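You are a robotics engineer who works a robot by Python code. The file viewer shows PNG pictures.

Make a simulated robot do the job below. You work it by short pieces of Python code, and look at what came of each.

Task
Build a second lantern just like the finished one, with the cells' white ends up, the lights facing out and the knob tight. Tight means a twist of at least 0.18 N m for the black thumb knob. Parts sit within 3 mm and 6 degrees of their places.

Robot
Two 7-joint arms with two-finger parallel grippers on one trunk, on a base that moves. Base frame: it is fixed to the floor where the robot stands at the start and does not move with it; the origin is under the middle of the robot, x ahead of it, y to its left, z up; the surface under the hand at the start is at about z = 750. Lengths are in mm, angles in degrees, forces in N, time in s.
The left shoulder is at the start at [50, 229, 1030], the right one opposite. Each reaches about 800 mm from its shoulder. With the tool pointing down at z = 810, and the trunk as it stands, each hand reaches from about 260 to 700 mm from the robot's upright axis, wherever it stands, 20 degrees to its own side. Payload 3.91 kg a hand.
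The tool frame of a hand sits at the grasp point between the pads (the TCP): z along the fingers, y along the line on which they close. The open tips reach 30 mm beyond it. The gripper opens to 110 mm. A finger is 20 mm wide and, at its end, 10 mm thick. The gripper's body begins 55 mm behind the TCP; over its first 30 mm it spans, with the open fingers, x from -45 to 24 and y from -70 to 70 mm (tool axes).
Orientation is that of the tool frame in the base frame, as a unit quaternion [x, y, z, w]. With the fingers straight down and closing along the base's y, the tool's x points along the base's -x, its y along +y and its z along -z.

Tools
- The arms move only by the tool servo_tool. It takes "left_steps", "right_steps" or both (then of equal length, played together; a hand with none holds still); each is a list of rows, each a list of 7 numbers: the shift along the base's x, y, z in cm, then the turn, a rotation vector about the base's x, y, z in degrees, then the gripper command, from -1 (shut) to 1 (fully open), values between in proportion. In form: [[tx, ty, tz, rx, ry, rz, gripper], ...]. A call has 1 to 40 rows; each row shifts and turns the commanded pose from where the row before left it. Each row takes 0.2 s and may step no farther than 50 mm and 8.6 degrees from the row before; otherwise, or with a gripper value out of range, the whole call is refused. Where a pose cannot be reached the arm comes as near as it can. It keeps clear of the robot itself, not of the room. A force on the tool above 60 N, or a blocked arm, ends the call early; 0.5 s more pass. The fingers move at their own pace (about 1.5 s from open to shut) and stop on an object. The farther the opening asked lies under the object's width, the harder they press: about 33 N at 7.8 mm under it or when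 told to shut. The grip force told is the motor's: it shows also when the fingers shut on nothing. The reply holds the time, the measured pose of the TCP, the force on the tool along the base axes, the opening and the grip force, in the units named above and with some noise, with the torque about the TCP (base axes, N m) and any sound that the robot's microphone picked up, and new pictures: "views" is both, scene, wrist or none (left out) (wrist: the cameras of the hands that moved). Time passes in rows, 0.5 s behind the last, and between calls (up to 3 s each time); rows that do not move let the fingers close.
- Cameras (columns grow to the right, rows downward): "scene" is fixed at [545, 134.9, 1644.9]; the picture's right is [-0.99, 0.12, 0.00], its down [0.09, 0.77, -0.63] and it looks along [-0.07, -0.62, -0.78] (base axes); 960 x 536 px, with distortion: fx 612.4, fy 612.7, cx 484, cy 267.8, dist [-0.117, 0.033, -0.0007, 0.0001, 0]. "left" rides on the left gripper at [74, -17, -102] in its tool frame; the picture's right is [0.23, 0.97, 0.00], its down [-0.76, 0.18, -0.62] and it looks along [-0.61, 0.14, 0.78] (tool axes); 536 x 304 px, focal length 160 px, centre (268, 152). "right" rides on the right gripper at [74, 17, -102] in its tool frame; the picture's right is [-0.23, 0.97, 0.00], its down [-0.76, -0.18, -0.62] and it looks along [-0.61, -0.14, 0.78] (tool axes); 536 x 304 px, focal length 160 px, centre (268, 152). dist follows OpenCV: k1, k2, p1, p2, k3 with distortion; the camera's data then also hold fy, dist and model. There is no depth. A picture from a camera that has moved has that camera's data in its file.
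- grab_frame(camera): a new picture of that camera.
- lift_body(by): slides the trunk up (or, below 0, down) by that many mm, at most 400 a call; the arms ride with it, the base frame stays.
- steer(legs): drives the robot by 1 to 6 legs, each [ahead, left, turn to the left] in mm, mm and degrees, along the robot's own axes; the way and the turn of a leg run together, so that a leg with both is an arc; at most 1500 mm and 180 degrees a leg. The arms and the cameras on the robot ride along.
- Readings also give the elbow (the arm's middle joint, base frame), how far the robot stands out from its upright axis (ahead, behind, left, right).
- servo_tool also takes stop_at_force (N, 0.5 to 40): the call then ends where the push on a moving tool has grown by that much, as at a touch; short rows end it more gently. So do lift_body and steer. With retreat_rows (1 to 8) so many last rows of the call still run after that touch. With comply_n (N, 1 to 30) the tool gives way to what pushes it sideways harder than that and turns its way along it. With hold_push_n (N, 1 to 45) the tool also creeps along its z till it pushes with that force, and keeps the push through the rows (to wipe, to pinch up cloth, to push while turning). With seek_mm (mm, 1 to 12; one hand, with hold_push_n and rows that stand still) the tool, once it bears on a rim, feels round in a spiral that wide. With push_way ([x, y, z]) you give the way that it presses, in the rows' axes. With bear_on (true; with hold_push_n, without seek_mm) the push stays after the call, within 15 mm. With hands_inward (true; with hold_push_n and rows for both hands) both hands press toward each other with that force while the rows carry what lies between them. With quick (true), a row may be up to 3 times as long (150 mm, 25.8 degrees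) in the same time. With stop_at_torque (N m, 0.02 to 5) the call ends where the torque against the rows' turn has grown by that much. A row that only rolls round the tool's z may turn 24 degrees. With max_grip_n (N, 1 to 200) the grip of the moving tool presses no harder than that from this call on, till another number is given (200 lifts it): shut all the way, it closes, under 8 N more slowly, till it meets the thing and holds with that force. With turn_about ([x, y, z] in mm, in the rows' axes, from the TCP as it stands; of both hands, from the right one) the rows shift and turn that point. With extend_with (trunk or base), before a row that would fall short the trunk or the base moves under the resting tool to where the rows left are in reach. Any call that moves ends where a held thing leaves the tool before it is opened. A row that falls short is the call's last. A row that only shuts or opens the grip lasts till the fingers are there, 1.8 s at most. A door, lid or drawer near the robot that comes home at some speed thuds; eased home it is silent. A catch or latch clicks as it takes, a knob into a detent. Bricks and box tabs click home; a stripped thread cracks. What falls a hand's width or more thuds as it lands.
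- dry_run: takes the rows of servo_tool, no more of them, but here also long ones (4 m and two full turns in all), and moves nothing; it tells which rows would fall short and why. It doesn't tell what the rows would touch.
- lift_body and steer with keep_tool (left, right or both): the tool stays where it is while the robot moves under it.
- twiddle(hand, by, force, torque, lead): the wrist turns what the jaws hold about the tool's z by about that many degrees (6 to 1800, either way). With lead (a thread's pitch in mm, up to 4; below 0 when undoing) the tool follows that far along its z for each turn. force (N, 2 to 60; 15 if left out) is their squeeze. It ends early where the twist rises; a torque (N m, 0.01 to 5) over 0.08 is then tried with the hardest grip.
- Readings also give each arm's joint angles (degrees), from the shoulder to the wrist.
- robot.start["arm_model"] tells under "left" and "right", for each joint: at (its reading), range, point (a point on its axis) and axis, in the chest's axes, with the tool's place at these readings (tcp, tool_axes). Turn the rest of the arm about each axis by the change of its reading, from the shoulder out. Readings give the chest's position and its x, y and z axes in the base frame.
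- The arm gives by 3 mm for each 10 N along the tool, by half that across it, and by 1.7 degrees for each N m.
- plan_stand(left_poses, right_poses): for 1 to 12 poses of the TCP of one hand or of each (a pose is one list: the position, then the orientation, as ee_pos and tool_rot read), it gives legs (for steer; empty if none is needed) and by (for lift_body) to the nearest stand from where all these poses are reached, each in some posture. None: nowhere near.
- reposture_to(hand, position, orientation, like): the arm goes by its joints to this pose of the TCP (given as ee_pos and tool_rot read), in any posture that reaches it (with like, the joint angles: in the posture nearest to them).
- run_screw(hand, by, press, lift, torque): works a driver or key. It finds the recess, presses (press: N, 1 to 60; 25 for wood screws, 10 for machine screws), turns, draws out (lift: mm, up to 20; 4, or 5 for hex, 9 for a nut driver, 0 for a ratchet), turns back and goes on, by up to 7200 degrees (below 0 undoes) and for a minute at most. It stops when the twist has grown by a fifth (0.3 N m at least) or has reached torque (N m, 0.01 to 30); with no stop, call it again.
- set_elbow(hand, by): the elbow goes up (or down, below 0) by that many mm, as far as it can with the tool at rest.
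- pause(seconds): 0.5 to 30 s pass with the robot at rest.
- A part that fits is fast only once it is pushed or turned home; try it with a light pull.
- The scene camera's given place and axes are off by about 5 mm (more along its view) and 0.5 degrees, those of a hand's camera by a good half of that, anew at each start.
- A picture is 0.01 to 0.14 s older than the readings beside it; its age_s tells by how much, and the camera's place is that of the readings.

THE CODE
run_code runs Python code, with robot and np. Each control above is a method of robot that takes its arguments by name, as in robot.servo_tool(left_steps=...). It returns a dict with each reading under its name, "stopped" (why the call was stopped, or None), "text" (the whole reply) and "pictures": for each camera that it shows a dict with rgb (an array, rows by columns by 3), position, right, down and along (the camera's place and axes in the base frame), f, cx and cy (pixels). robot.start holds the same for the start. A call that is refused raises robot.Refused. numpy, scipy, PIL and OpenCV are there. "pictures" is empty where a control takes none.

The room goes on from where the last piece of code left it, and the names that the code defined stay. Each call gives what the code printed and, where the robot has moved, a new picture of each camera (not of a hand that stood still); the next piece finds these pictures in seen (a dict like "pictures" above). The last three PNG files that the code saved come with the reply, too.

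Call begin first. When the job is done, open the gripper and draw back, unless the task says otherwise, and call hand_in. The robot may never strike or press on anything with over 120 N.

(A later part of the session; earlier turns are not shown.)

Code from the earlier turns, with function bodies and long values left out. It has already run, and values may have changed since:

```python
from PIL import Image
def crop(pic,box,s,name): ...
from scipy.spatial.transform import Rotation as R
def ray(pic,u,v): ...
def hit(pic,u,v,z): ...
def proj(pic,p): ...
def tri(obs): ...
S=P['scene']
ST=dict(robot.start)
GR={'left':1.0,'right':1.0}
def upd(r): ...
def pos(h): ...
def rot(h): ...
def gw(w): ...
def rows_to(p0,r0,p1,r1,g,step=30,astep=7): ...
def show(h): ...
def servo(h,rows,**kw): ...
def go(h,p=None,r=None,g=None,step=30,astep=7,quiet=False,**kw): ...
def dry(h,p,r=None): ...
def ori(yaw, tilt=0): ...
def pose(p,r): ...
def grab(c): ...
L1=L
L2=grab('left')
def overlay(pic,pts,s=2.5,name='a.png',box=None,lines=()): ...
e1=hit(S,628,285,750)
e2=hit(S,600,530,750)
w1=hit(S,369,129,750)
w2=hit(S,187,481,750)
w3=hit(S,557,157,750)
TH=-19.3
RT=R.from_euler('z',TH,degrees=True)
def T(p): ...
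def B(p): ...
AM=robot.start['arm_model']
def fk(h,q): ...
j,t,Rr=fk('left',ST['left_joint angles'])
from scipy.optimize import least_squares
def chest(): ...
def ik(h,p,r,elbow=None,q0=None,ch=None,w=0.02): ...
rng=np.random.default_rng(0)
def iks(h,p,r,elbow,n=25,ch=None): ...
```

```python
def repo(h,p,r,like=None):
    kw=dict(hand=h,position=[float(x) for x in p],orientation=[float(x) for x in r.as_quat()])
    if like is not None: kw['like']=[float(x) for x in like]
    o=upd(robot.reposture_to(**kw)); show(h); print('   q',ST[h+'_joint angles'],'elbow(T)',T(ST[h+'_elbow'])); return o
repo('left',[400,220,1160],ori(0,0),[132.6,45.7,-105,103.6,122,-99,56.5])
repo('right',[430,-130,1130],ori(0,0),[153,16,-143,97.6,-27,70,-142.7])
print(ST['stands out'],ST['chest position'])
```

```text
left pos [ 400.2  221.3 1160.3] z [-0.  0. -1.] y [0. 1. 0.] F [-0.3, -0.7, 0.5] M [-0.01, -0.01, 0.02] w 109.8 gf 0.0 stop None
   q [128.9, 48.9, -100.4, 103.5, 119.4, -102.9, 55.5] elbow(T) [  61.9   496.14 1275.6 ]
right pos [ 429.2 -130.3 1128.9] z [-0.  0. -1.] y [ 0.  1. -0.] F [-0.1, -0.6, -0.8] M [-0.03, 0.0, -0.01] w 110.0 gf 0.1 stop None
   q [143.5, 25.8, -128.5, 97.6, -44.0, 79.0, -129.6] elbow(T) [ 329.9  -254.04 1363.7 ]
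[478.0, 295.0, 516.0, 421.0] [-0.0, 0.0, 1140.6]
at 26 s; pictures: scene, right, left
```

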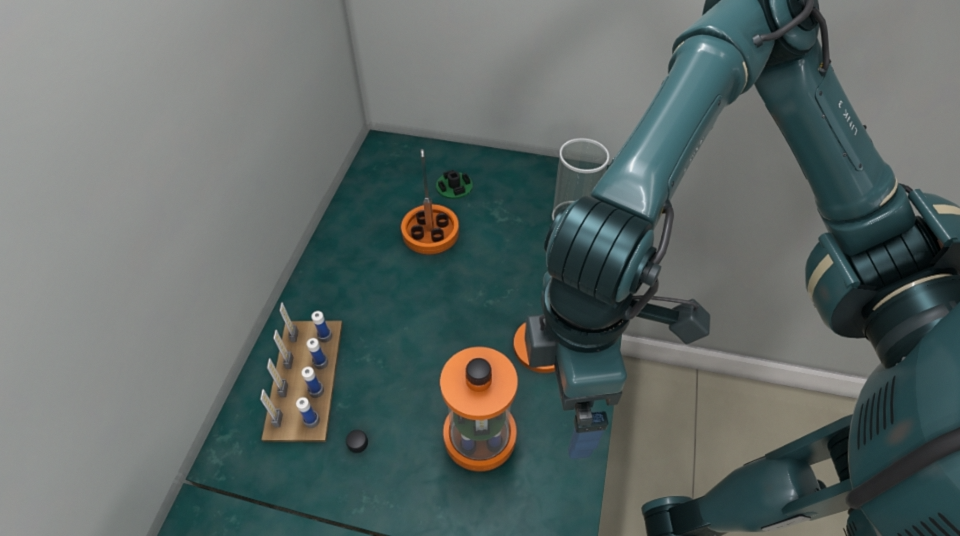

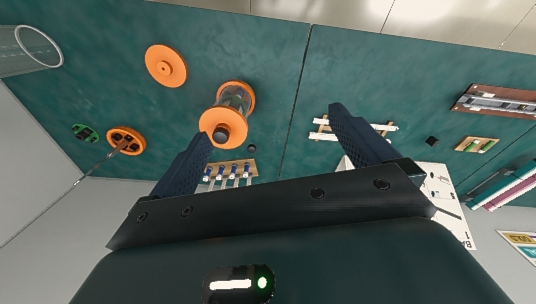

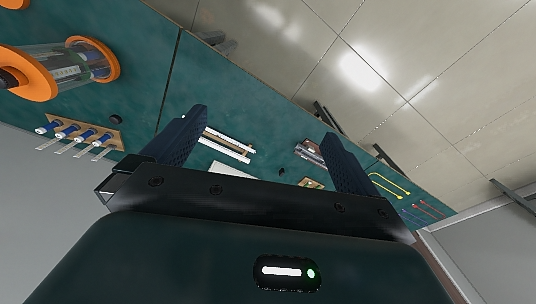

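```python
def oT(yaw,tilt=0): return ori(yaw+TH,tilt)
def standch(n,t,hd,z=1140): return B([n,t,z]), R.from_euler('z',TH+hd,degrees=True).as_matrix()
ch=standch(250,-380,-20)
for nm,p,r in [('cell1',[863,-180,825],oT(14,35)),('cell4',[825,-26,825],oT(14,35)),('strip1',[915,-165,825],oT(14,35)),('strip1',[915,-165,825],oT(14,0)),('b45',[736,-469,825],oT(45,35)),('b-45',[736,-437,825],oT(-45,35)),('b-135',[768,-437,825],oT(-135,35)),('b135',[768,-469,825],oT(135,35)),('board',[741,-597,790],oT(-20,0)),('tube',[482,-560,900],oT(-20,0))]:
    res=iks('left',B(p),r,B([500,-100,1400]),10,ch=ch)
    print(nm)
    for x in res:
        if x[0][0]>30: print('   ',np.round(x[0]),T(x[2]))
q=[5,0,-30,135,0,40,0]
for q in ([5,0,-30,135,0,40,0],[5,0,30,135,0,40,0],[5,0,30,135,0,-40,0]):
    j,t,Rr=fk('right',q); print(q,j[3],j[5],t,Rr[:,2],Rr[:,0])
```

```text
cell1
    [ 108.   53. -146.  102.   46.  -49.  109.] [ 636.66  -19.6  1183.14]
    [ 108.   53. -146.  102. -134.   49.  -71.] [ 636.63  -19.54 1183.09]
    [ 108.  -14.  146.  102.  -34.  -23. -100.] [ 629.82 -342.88 1216.33]
    [ 32. -22.  45. 102. -30. -75. -15.] [ 498.47 -336.45  900.29]
cell4
    [114.  17. 146. 106. 145.  31.  49.] [ 667.01 -182.21 1246.85]
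    [ 114.   17.  146.  106.  -35.  -31. -131.] [ 667.04 -182.35 1246.78]
    [ 114.   87. -146.  106.   41.  -45.   80.] [ 510.33   97.84 1136.02]
    [ 114.   87. -146.  106. -139.   45. -100.] [ 510.29   97.86 1135.99]
strip1
    [ 106.   50. -146.   89.   54.  -41.  100.] [ 646.79  -36.51 1180.82]
    [ 106.   50. -146.   89. -126.   41.  -80.] [ 646.76  -36.45 1180.79]
    [106.  -7. 146.  89. 129.  17.  92.] [ 650.95 -307.92 1208.23]
    [ 50. -22.  63.  89. -39. -64. -24.] [ 557.97 -354.39  957.25]
strip1
    [ 101.   40. -146.   58.  -51.   57. -145.] [ 669.41  -86.46 1170.1 ]
    [ 101.   40. -146.   57.  129.  -57.   35.] [ 669.41  -86.46 1170.06]
    [ 101.    6.  146.   58. -139.  -53.   -7.] [ 677.04 -242.87 1181.82]
    [100.   5. 143.  58.  46.  55. 171.] [ 676.08 -250.36 1176.88]
b45
    [ 106.  -11. -146.   82.  -80.   66.  -31.] [ 627.99 -349.91 1206.63]
    [ 106.  -11. -146.   82.  100.  -66.  149.] [ 628.   -349.91 1206.6 ]
b-45
    [ 108.   24. -146.  113.   28.  -33.  106.] [ 677.06 -169.62 1212.85]
    [ 108.   24. -146.  113. -152.   33.  -74.] [ 677.07 -169.5  1212.78]
b-135
    [ 100.   20. -146.   68.   -9.   54.   66.] [ 683.87 -194.84 1173.64]
    [  97.   22. -140.   68.  163.  -55. -110.] [ 685.17 -181.27 1162.28]
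    [100. -21. 146.  68.  75.  78.  27.] [ 614.7  -377.11 1173.13]
b135
board
    [  93.  -16. -146.   47.  -42.   55. -135.] [ 620.95 -372.1  1140.07]
    [  93.  -16. -146.   47.  138.  -55.   45.] [ 620.96 -372.08 1140.  ]
tube
    [ 130.  -20. -126.  107.  -51.   39.  -86.] [ 547.76 -371.76 1315.29]
    [ 130.  -20. -126.  107.  129.  -39.   94.] [ 547.74 -371.78 1315.29]
[5, 0, -30, 135, 0, 40, 0] [  94.27 -218.95 -307.31] [ 272.16 -105.78  -92.97] [269.95 -97.51  96.84] [-0.01  0.04  1.  ] [ 0.87  0.5  -0.01]
[5, 0, 30, 135, 0, 40, 0] [  94.29 -238.97 -307.31] [ 272.26 -352.03  -92.97] [ 270.04 -360.31   96.84] [-0.01 -0.04  1.  ] [ 0.87 -0.5  -0.01]
[5, 0, 30, 135, 0, -40, 0] [  94.29 -238.97 -307.31] [ 272.26 -352.03  -92.97] [ 434.12 -446.65  -62.18] [ 0.85 -0.5   0.16] [ 0.16 -0.04 -0.99]
at 26 s; pictures: none, as the robot has not moved
```

```python
q=[8,2,-20,132,0,40,0]
j,t,Rr=fk('right',q); c,A=chest()
repo('right',A@t+c,R.from_matrix(A@Rr),q)
print(ST['stands out'],ST['right_elbow'])
```

```text
Traceback (most recent call last):
  File "code11", line 4, in <module>
    repo('right',A@t+c,R.from_matrix(A@Rr),q)
    ~~~~^^^^^^^^^^^^^^^^^^^^^^^^^^^^^^^^^^^^^
  File "code9", line 5, in repo
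    o=upd(robot.reposture_to(**kw)); show(h); print('   q',ST[h+'_joint angles'],'elbow(T)',T(ST[h+'_elbow'])); return o
          ~~~~~~~~~~~~~~~~~~^^^^^^
Refused: it found no way there; nothing moved
at 26 s; pictures: scene
```

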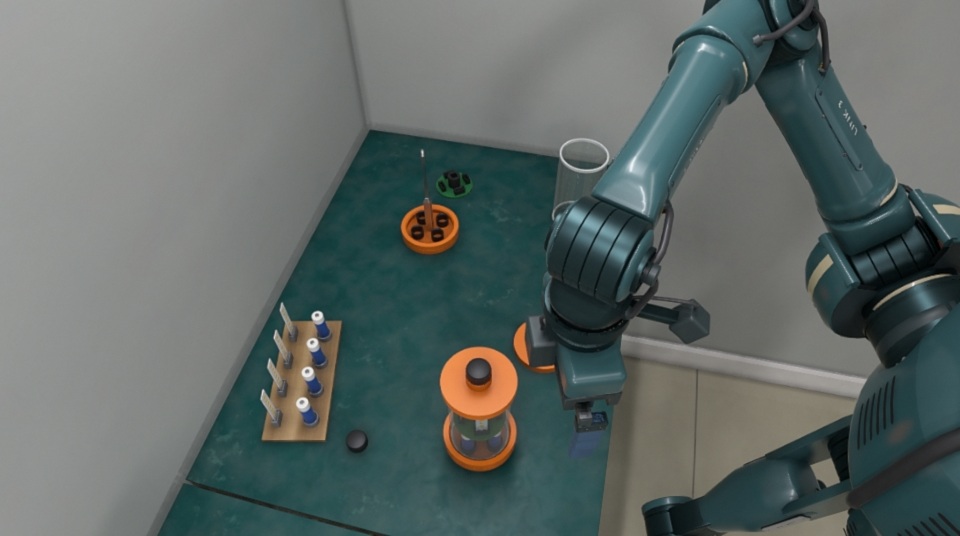

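```python
print(dry('right',[580,-180,1230],ori(5,90)))
try:
    repo('right',[580,-180,1230],ori(5,90),[55,-5,-4,111,0,-76,0])
except robot.Refused as e:
    print(e)
    go('right',[580,-180,1230],ori(5,90))
    print(ST['right_joint angles'],ST['right_elbow'])
```

```text
every row is in reach
right pos [ 580.1 -180.1 1230.9] z [ 1.    0.09 -0.  ] y [-0.09  1.   -0.  ] F [-0.9, 1.0, -0.5] M [0.02, 0.03, -0.01] w 110.0 gf 0.0 stop None
   q [106.6, 51.8, -92.1, 116.7, 17.0, -60.4, 84.1] elbow(T) [ 389.46 -353.02 1199.5 ]
at 30 s; pictures: scene, right
```

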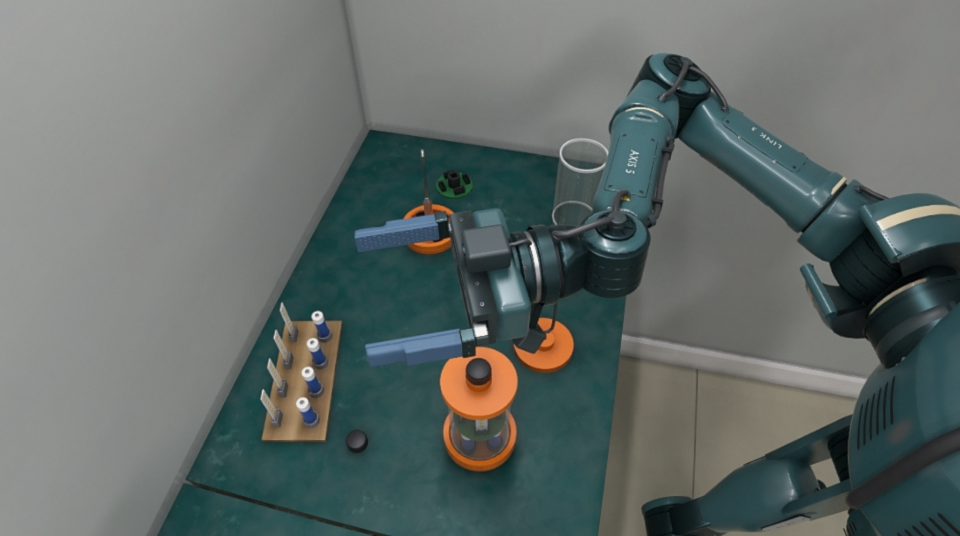

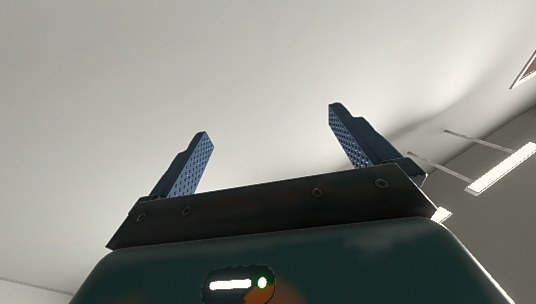

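```python
go('right',[430,-170,1330],ori(5,150))
print(ST['right_joint angles'],ST['right_elbow'])
upd(robot.set_elbow(hand='right',by=-250)); print(ST['right_joint angles'],ST['right_elbow'],ST['stands out'],ST['stopped'])
```

```text
right pos [ 431.3 -173.  1329. ] z [0.5  0.05 0.87] y [-0.09  1.   -0.  ] F [-0.5, 0.4, -0.4] M [0.0, -0.01, 0.0] w 110.0 gf 0.1 stop None
   err 3.4 mm 0.3 deg
[96.0, 54.0, -91.1, 130.5, -56.2, -80.3, 106.0] [246.7, -466.2, 1162.4]
[37.4, 18.8, -21.3, 130.5, -58.6, -28.8, 68.2] [242.7, -318.7, 913.0] [460.0, 295.0, 516.0, 386.0] None
at 35 s; pictures: scene, right
```

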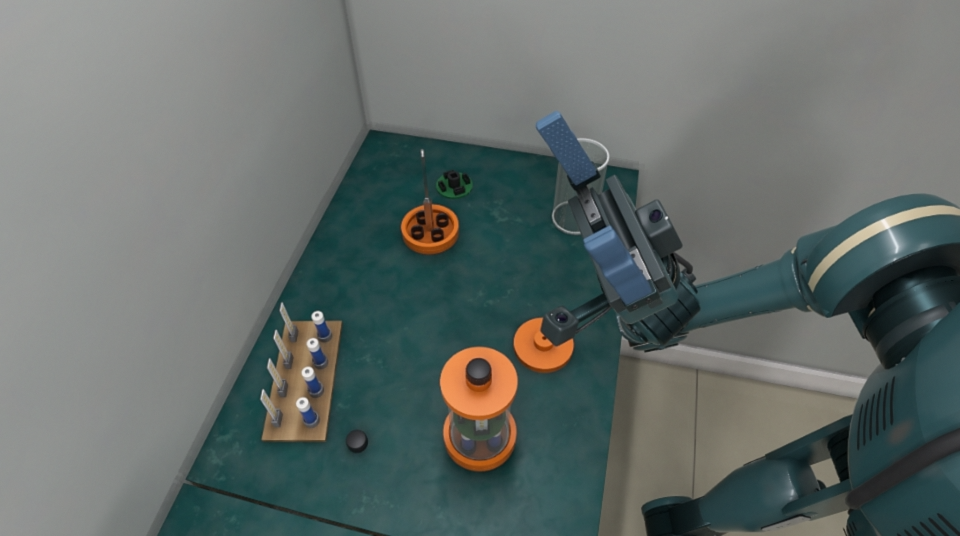

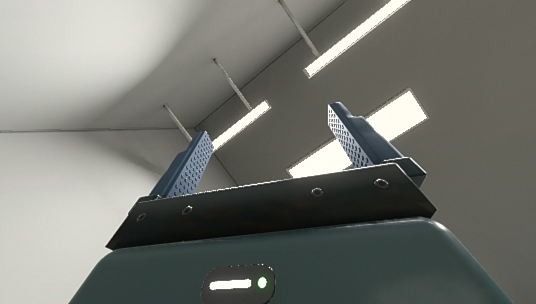

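```python
go('right',[340,-170,1235],ori(5,165))
print(ST['right_joint angles'],ST['right_elbow'])
upd(robot.set_elbow(hand='right',by=-200)); print(ST['right_joint angles'],ST['right_elbow'],ST['stands out'],ST['stopped']); show('right')
```

```text
right pos [ 338.6 -166.9 1235.5] z [0.26 0.02 0.97] y [-0.09  1.    0.  ] F [-0.1, -0.3, -0.5] M [-0.01, 0.0, 0.04] w 110.0 gf 0.1 stop None
   err 3.4 mm 0.3 deg
[14.5, 26.2, -29.1, 136.9, -122.6, -41.5, 119.1] [138.4, -357.1, 869.8]
[5.6, 5.2, -16.5, 136.9, -158.5, -25.9, 151.6] [99.0, -252.1, 835.1] [448.0, 295.0, 516.0, 309.0] None
right pos [ 338.8 -166.8 1235.8] z [0.26 0.02 0.97] y [-0.09  1.    0.  ] F [-0.6, 0.1, 1.2] M [-0.03, 0.03, 0.01] w 110.0 gf 0.0 stop None
at 38 s; pictures: scene, right
```

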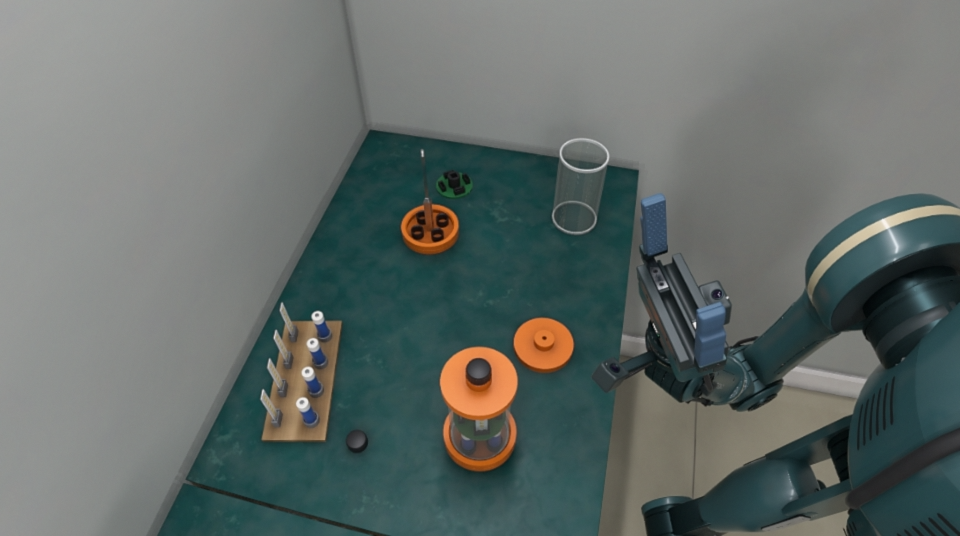

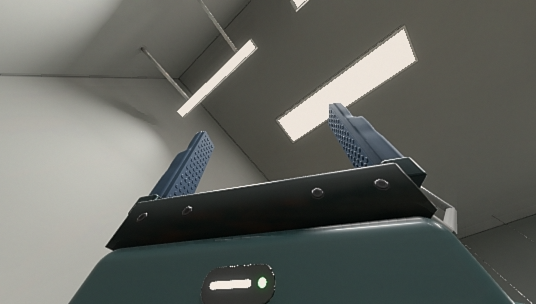

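```python
def rpose():
    c,A=chest(); return c[:2],np.degrees(np.arctan2(A[1,0],A[0,0]))
def leg_to(n,t):
    c,h=rpose(); d=R.from_euler('z',-h,degrees=True).apply(B([n,t,0])-[c[0],c[1],0]); return [float(d[0]),float(d[1]),0.0]
def where():
    c,h=rpose(); print('stand(T)',T([*c,ST['chest position'][2]]),'hd',h-TH,ST['robot x, y, heading'],ST['stopped'])
upd(robot.steer(legs=[leg_to(100,-360),[0,0,-20+TH]])); where()
print(ST['text'])
```

```text
stand(T) [ 102.28 -360.13 1139.  ] hd -20.08374138933144 [-26.0, -375.0, -39.5] None
time_s: 43.4
left_ee_pos: [426.6, -455.9, 1160.3]
left_tool_rot: [0.337, 0.941, 0.001, -0.002]
left_ft_force: [-0.7, 0.4, 0.3]
left_moment: [-0.02, 0.0, 0.02]
left_grip_width: 109.8
left_grasp_force: 0.1
left_joint angles: [130.4, 48.7, -102.3, 103.5, 120.1, -102.0, 55.0]
left_elbow: [432.6, -164.9, 1279.1]
right_ee_pos: [132.9, -716.4, 1237.0]
right_tool_rot: [0.04, 0.123, -0.292, 0.948]
right_ft_force: [0.1, 0.7, 0.5]
right_moment: [-0.02, 0.0, 0.03]
right_grip_width: 110.0
right_grasp_force: 0.2
right_joint angles: [5.6, 5.3, -16.6, 137.0, -158.2, -26.0, 151.4]
right_elbow: [-107.1, -626.9, 834.6]
trunk travel left (down, up): [-360.0, 143.0]
robot x, y, heading: [-26.0, -375.0, -39.5]
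stands out: [448.0, 295.0, 516.0, 309.0]
chest position: [-22.5, -373.7, 1139.0]
chest axes: [[0.7729, -0.6345, 0.0], [0.6345, 0.7729, -0.0001], [0.0001, 0.0001, 1.0]]
at 43 s; pictures: scene, right, left
```

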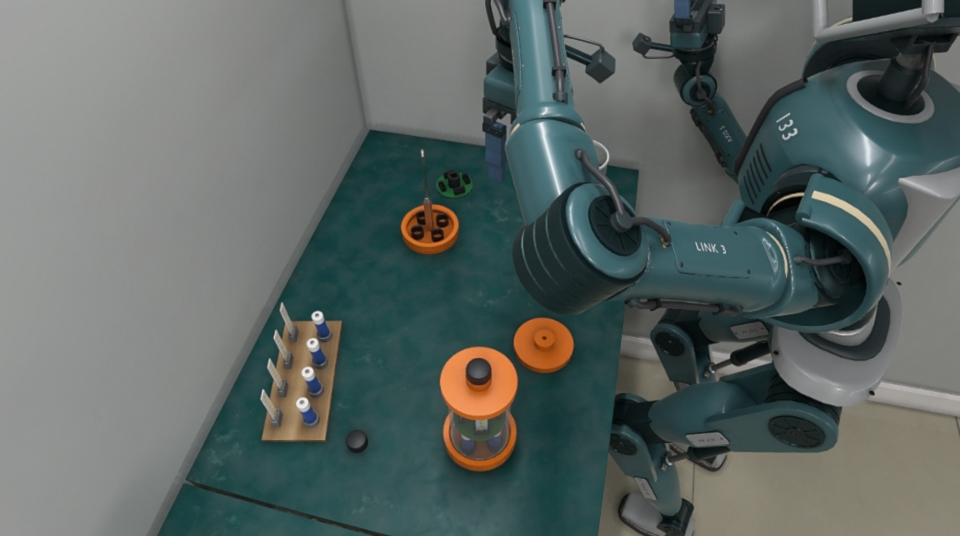

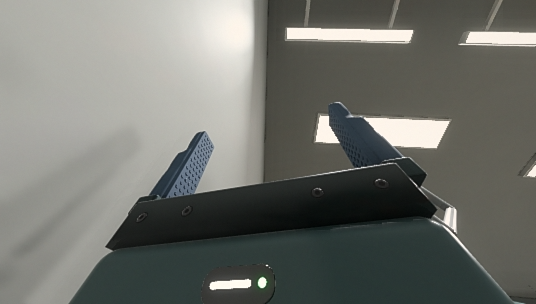

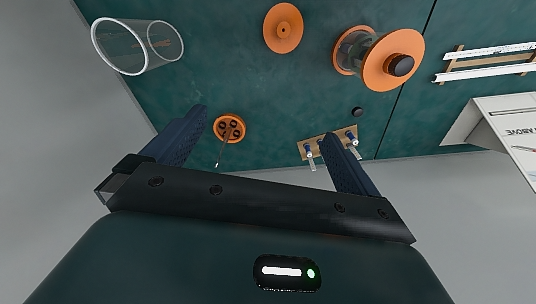

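```python
S2=seen['scene']
def on_tool_plane(pic,u,v,h,y=0):
    o,d=ray(pic,u,v); Ri=rot(h).inv(); o=Ri.apply(o-pos(h)); d=Ri.apply(d); return o+d*(y-o[1])/d[1]
for uv in ((601,66),(616,62),(603,82),(486,75),(495,180)): print(uv,on_tool_plane(S2,*uv,'left',0),on_tool_plane(S2,*uv,'left',-17))
overlay(S2,[seen['left']['position'],pos('left'),seen['right']['position'],pos('right')],4,'a.png',(460,0,760,200))
upd(robot.steer(legs=[leg_to(235,-355)])); where()
```

```text
(601, 66) [  85.67    0.   -129.88] [  79.27  -17.   -118.59]
(616, 62) [ 101.02    0.   -140.05] [  95.12  -17.   -129.09]
(603, 82) [  90.62    0.   -112.23] [  84.39  -17.   -100.38]
(486, 75) [-55.91   0.   -68.16] [-66.83 -17.   -54.9 ]
(495, 180) [-41.38   0.    94.1 ] [-51.84 -17.   112.55]
stand(T) [ 137.76 -357.99 1139.4 ] hd -20.15711000063943 [13.0, -385.9, -39.6] stopped in leg 1: the robot was blocked (the scanner: something stands in the base's way); the commanded pose is now the measured one
at 47 s; pictures: scene, right, left, a.png
```

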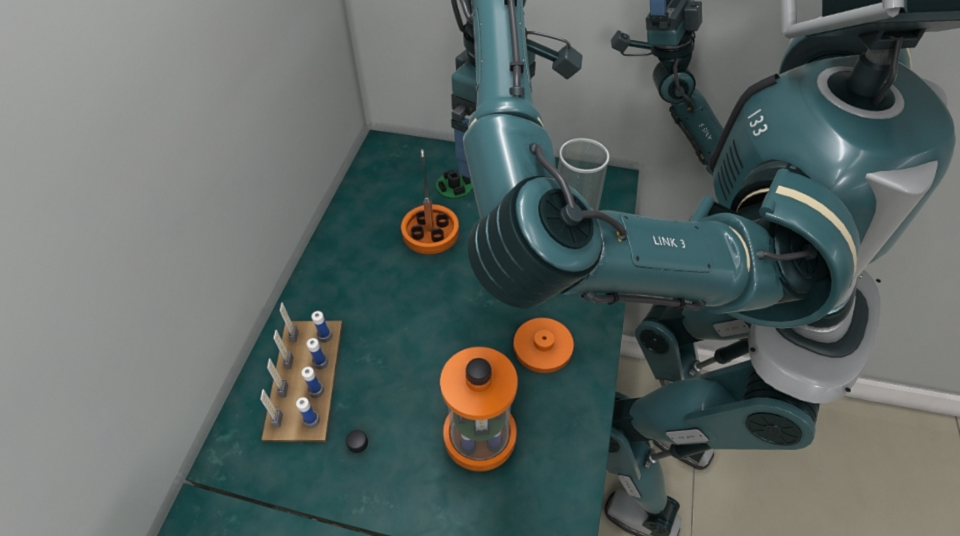

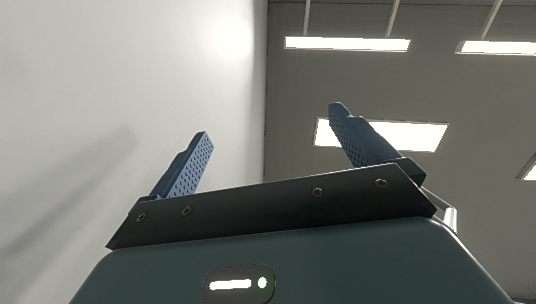

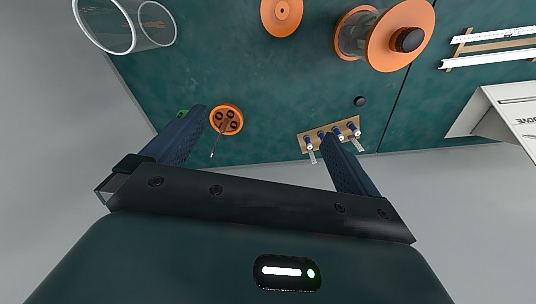

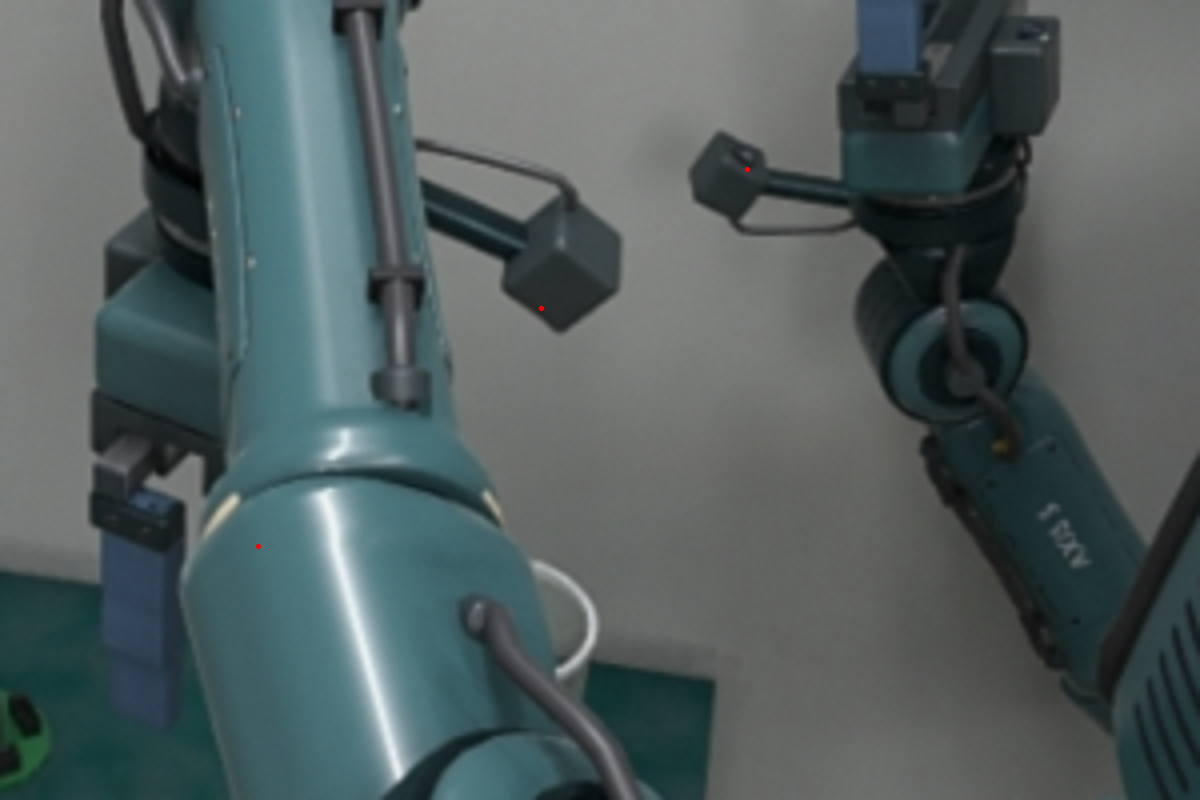

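```python
upd(robot.steer(legs=[leg_to(125,-335),[0,0,-11]])); where()
print(T(ST['right_ee_pos']),T(ST['right_elbow']),T(ST['left_elbow']),T(pos('left')))
```

```text
stand(T) [ 124.68 -335.44 1140.4 ] hd -29.628879679953197 [7.1, -353.7, -48.9] stopped in leg 2: the robot was blocked (the scanner: something stands in the base's way); the commanded pose is now the measured one
[ 335.69 -647.54 1235.6 ] [  84.65 -602.37  829.7 ] [ 536.55  -55.06 1278.6 ] [ 580.63 -341.59 1160.2 ]
at 51 s; pictures: scene, right, left
```

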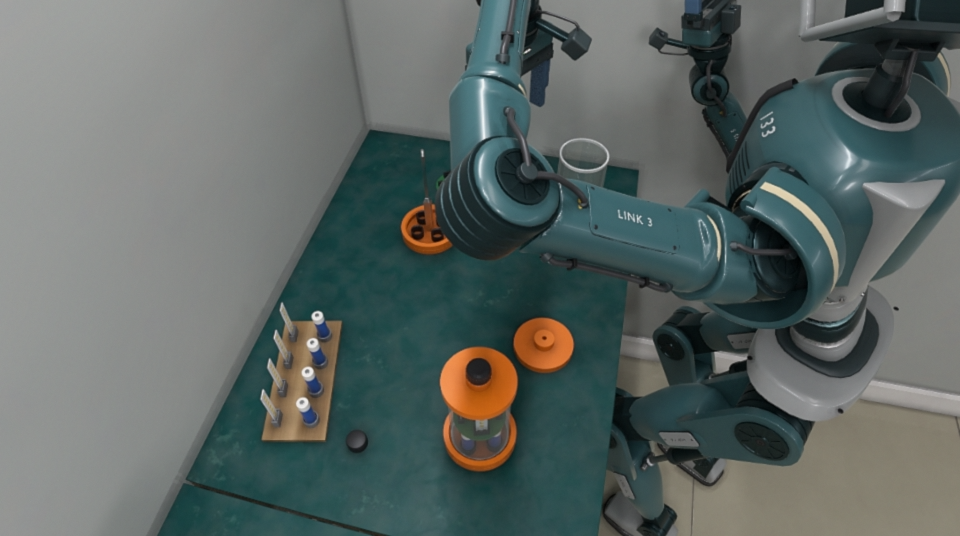

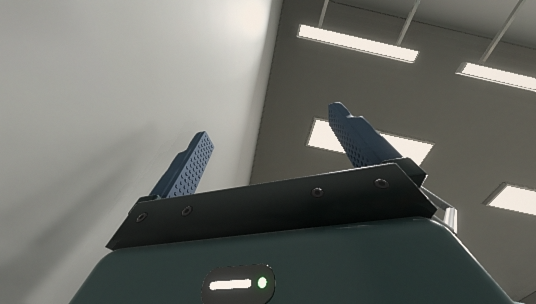

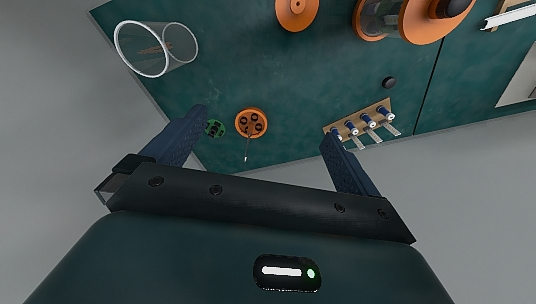

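```python
import pickle
V={}
def snap(name,cam='left',wait=0.6):
    if wait: upd(robot.pause(seconds=wait))
    p=dict(grab(cam))
    for k in ('position','right','down','along'): p[k]=np.array(p[k],float)
    if cam!='scene': p['tcp']=pos(cam); p['rot']=rot(cam); p['w']=ST[cam+'_grip_width']
    p['cam']=cam; V[name]=p; return p
def showT(h='left'):
    r=RT.inv()*rot(h); z=r.apply([0,0,1]); y=r.apply([0,1,0])
    yaw=np.degrees(np.arctan2(-y[0],y[1])); d=np.array([np.cos(np.radians(yaw)),np.sin(np.radians(yaw)),0])
    print(h,'T',T(pos(h)),'yaw %.1f tilt %.1f roll %.1f'%(yaw,np.degrees(np.arctan2(z@d,-z[2])),np.degrees(np.arcsin(y[2]))),'F',T(ST[h+'_ft_force']),'M',T(ST[h+'_moment']),'w',ST[h+'_grip_width'],'gf',ST[h+'_grasp_force'],'el',np.round(T(ST[h+'_elbow'])),'q',np.round(ST[h+'_joint angles']),ST['stopped'] or '')
def goT(p=None,yaw=None,tilt=0,h='left',g=None,step=30,astep=7,check=True,say=True,**kw):
    if g is not None: GR[h]=g
    p=pos(h) if p is None else B(np.array(p,float)); r=rot(h) if yaw is None else oT(yaw,tilt)
    rows=rows_to(pos(h),rot(h),p,r,GR[h],step,astep)
    if check:
        t=robot.dry_run(**{h+'_steps':rows[:40]})['text']
        if 'every row is in reach' not in t: raise Exception(t)
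    while rows:
        o=servo(h,rows[:40],**kw); rows=rows[40:]
        if o['stopped']: break
    if say or o['stopped']: showT(h)
    if o['stopped'] and 'stop_at_force' not in kw and 'stop_at_torque' not in kw: raise Exception(o['stopped'])
    return o
La=seen['left']
p,res=tri([(S,422.3,150.3),(La,246.3,161)]); print('rodtop',T(p),res)
def dirv(yaw): return np.array([np.cos(np.radians(yaw)),np.sin(np.radians(yaw)),0])
C=np.array([752,-453,0.])
goT(C-60*dirv(-30)+[0,0,1010],-30,0); snap('b0')
def mosaic(names,name='a.png',s=1.5,box=None,cols=2):
    ims=[overlay(V[n],[],s,None,box) if isinstance(n,str) else n for n in names]
    w=max(i.width for i in ims);h=max(i.height for i in ims); M=Image.new('RGB',(w*cols,h*((len(ims)+cols-1)//cols)))
    for i,im in enumerate(ims): M.paste(im,((i%cols)*w,(i//cols)*h))
    M.save(name)
overlay(V['b0'],[],4,'a.png',(100,0,400,200))
```

```text
rodtop [ 744.9  -446.12  971.56] [array([0.5, 0.7]), array([-0.1,  0.6])]
left T [ 701.61 -422.02 1009.  ] yaw -29.7 tilt -0.2 roll -0.1 F [-0.45  0.37  0.6 ] M [-0.03 -0.    0.02] w 109.8 gf 0.1 el [ 581. -146. 1218.] q [ 108.   35. -108.   78.  106.  -86.   40.]
at 53 s; pictures: scene, left, a.png
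```

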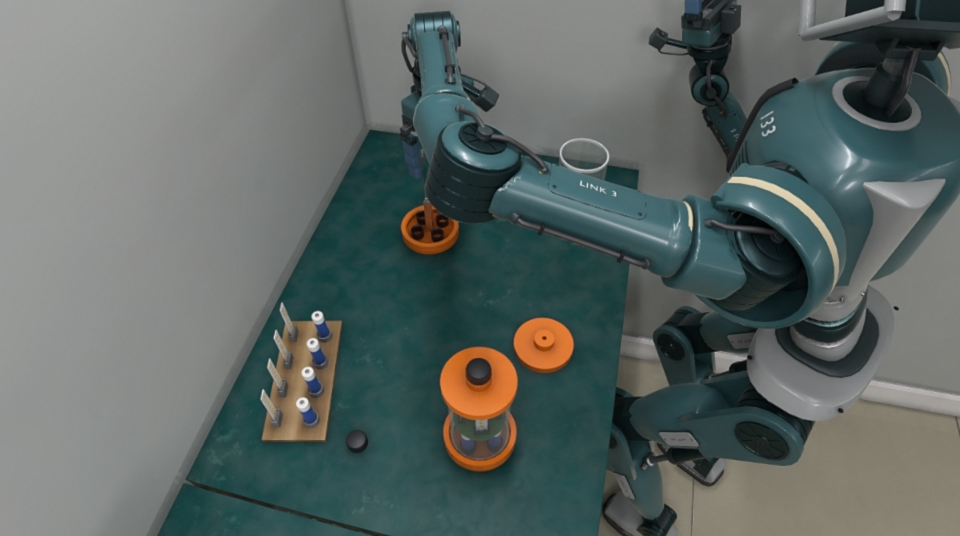

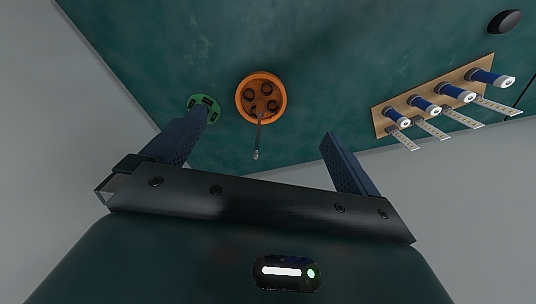

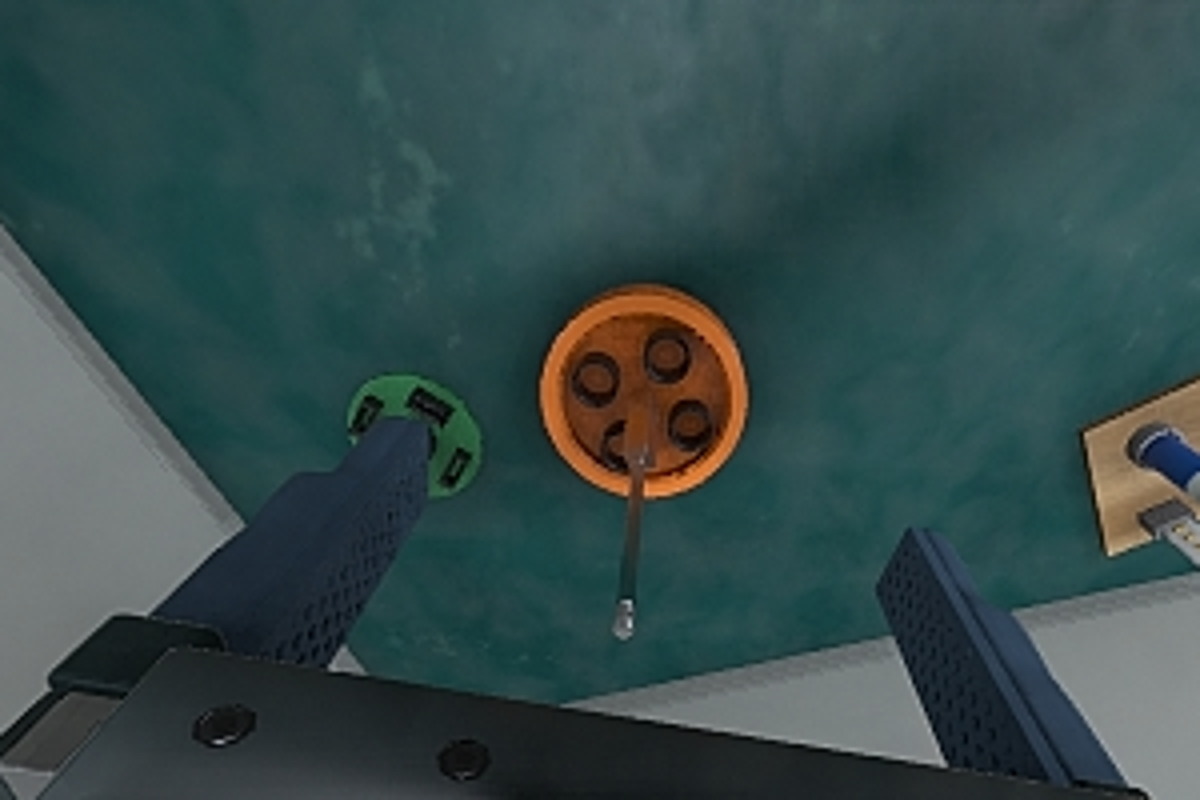

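```python
C=np.array([748,-449,0.])
goT(C-110*dirv(-30)+[0,0,1000],-30,10)
goT(C-110*dirv(-30)+[0,0,860],-30,15); snap('b1')
goT(C-110*dirv(10)+[0,0,860],10,25); snap('b2')
goT(C-100*dirv(40)+[0,0,870],40,20); snap('b3')
goT(C-115*dirv(0)+[0,0,870],0,20)
goT(C-115*dirv(-40)+[0,0,870],-40,20)
goT(C-110*dirv(-75)+[0,0,850],-75,30); snap('b4')
goT(C-105*dirv(-110)+[0,0,870],-110,15); snap('b5')
mosaic(['b1','b2','b3','b4'],'a.png',2.5,(130,0,410,200))
```

```text
left T [ 650.6  -392.53  999.2 ] yaw -30.1 tilt 10.6 roll 0.1 F [-0.38  0.18  0.5 ] M [ 0.01  0.   -0.02] w 109.8 gf 0.1 el [ 567.  -81. 1222.] q [ 113.   46. -111.  105.   95.  -76.   56.] 
left T [ 653.23 -395.21  860.7 ] yaw -30.0 tilt 14.7 roll 0.3 F [-0.18 -0.38  0.9 ] M [-0.    0.01  0.02] w 109.8 gf 0.1 el [ 584. -100. 1167.] q [  98.   44. -119.  105.   76.  -59.   65.] 
left T [ 641.22 -470.72  860.7 ] yaw 9.9 tilt 25.0 roll -0.0 F [ 0.91  0.42 -0.4 ] M [-0.01  0.01 -0.03] w 109.8 gf 0.2 el [ 586. -213. 1155.] q [  96.   23. -117.   95.   69.  -76.  118.] 
left T [ 671.03 -511.99  868.7 ] yaw 40.2 tilt 20.0 roll 0.5 F [-0.22  0.03 -0.6 ] M [ 0.03 -0.01  0.01] w 109.8 gf 0.0 el [ 572. -271. 1140.] q [  91.   12. -110.   68.   82.  -84.  128.] 
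left T [ 633.49 -448.95  869.2 ] yaw -0.4 tilt 19.7 roll -0.3 F [ 0.53  0.29 -0.6 ] M [0.01 0.01 0.  ] w 109.8 gf 0.0 el [ 592. -170. 1165.] q [  97.   31. -116.  102.   71.  -71.  106.] 
left T [ 660.34 -373.44  869.7 ] yaw -39.7 tilt 20.3 roll 0.2 F [-0.15 -0.79 -0.4 ] M [ 0.01  0.01 -0.04] w 109.8 gf 0.1 el [ 575.  -62. 1171.] q [ 102.   51. -122.  110.   70.  -54.   56.] 
left T [ 720.17 -343.69  852.8 ] yaw -75.0 tilt 29.8 roll 0.1 F [-1.3   0.08  0.6 ] M [ 0.03  0.02 -0.04] w 109.8 gf 0.1 el [ 555.  -16. 1142.] q [  94.   61. -118.   95.   99.  -37.  -18.] 
left T [ 784.9  -349.42  867.8 ] yaw -110.4 tilt 15.2 roll -0.4 F [-0.2   0.57 -0.5 ] M [-0.02  0.    0.04] w 109.8 gf 0.1 el [ 587. -113. 1136.] q [  91.   42. -111.   60.  116.  -67.  -70.]
at 68 s; pictures: scene, left, a.png
```

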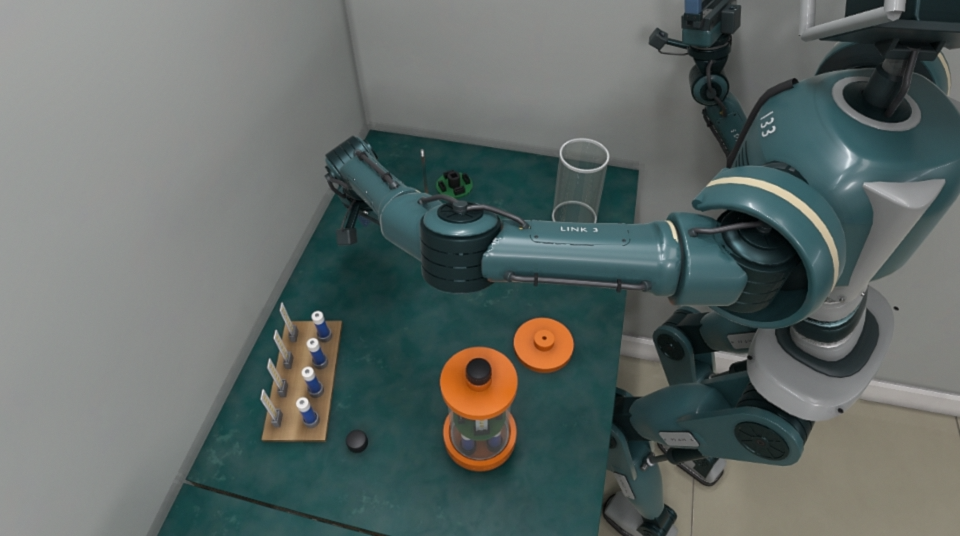

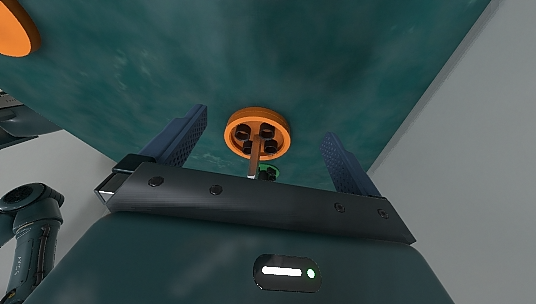

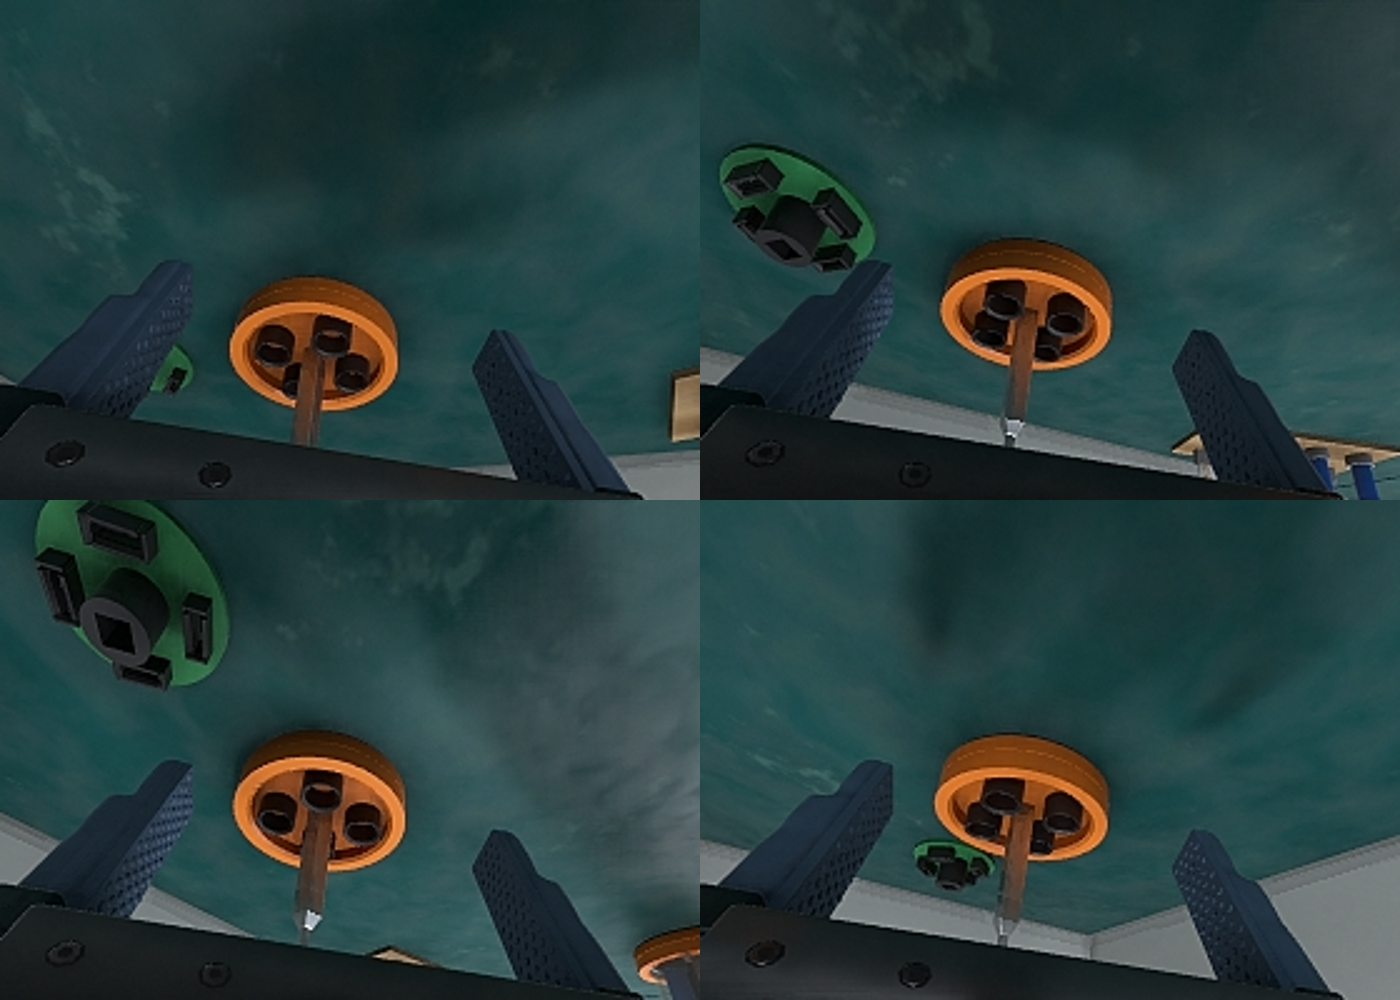

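```python
goT([760,-280,920],-50,15)
goT([790,-200,910],45,10); snap('r0')
goT([805,-140,905],14,0); snap('r1')
goT([790,-60,905],14,0); snap('r2')
goT([800,-30,910],-40,10); snap('r3')
goT([770,-120,900],14,30)
goT([770,-120,830],14,35); snap('r4')
mosaic(['r0','r1','r2','r3'],'a.png',1.7,(60,0,480,210))
overlay(V['r4'],[],4,'b.png',(130,30,430,210))
```

```text
left T [ 757.59 -281.74  919.9 ] yaw -49.9 tilt 14.9 roll 0.4 F [-0.23  0.34 -0.3 ] M [-0.01  0.04  0.04] w 109.8 gf 0.1 el [ 551.  -14. 1181.] q [ 108.   60. -122.   92.   96.  -59.    8.] 
left T [ 790.24 -200.38  910.5 ] yaw 44.7 tilt 10.2 roll -0.3 F [-0.15 -0.48 -0.1 ] M [-0.    0.01 -0.01] w 109.8 gf 0.1 el [ 556.  -27. 1182.] q [ 108.   58. -125.   81.   93.  -73.   95.] 
left T [ 804.25 -139.63  905.1 ] yaw 14.0 tilt -0.2 roll -0.0 F [ 0.98  0.24 -1.  ] M [-0.04  0.01  0.  ] w 109.8 gf 0.0 el [ 547.   -3. 1164.] q [ 103.   63. -120.   69.  102.  -76.   46.] 
left T [789.92 -59.68 903.1 ] yaw 14.1 tilt 0.3 roll -0.1 F [0.44 0.26 0.3 ] M [-0.02  0.03  0.03] w 109.8 gf 0.0 el [ 514.   47. 1156.] q [ 105.   74. -119.   71.   99.  -77.   39.] 
left T [801.18 -30.72 911.2 ] yaw -40.3 tilt 9.7 roll -0.1 F [-1.08  0.05  1.1 ] M [0.01 0.   0.02] w 109.8 gf 0.0 el [ 492.   68. 1149.] q [ 104.   80. -115.   71.  100.  -71.  -22.] 
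left T [ 769.52 -120.64  900.4 ] yaw 13.7 tilt 30.2 roll -0.0 F [-0.95 -0.01 -1.2 ] M [ 0.03 -0.03  0.01] w 109.8 gf 0.2 el [ 487.   75. 1142.] q [ 101.   82. -116.  105.   57.  -65.   77.] 
left T [ 770.27 -119.75  829.  ] yaw 14.3 tilt 35.1 roll -0.1 F [0.09 0.35 0.6 ] M [ 0.    0.02 -0.01] w 109.8 gf 0.1 el [ 501.   63. 1130.] q [  92.   78. -121.  102.   43.  -56.   92.]
at 86 s; pictures: scene, left, a.png, b.png
```

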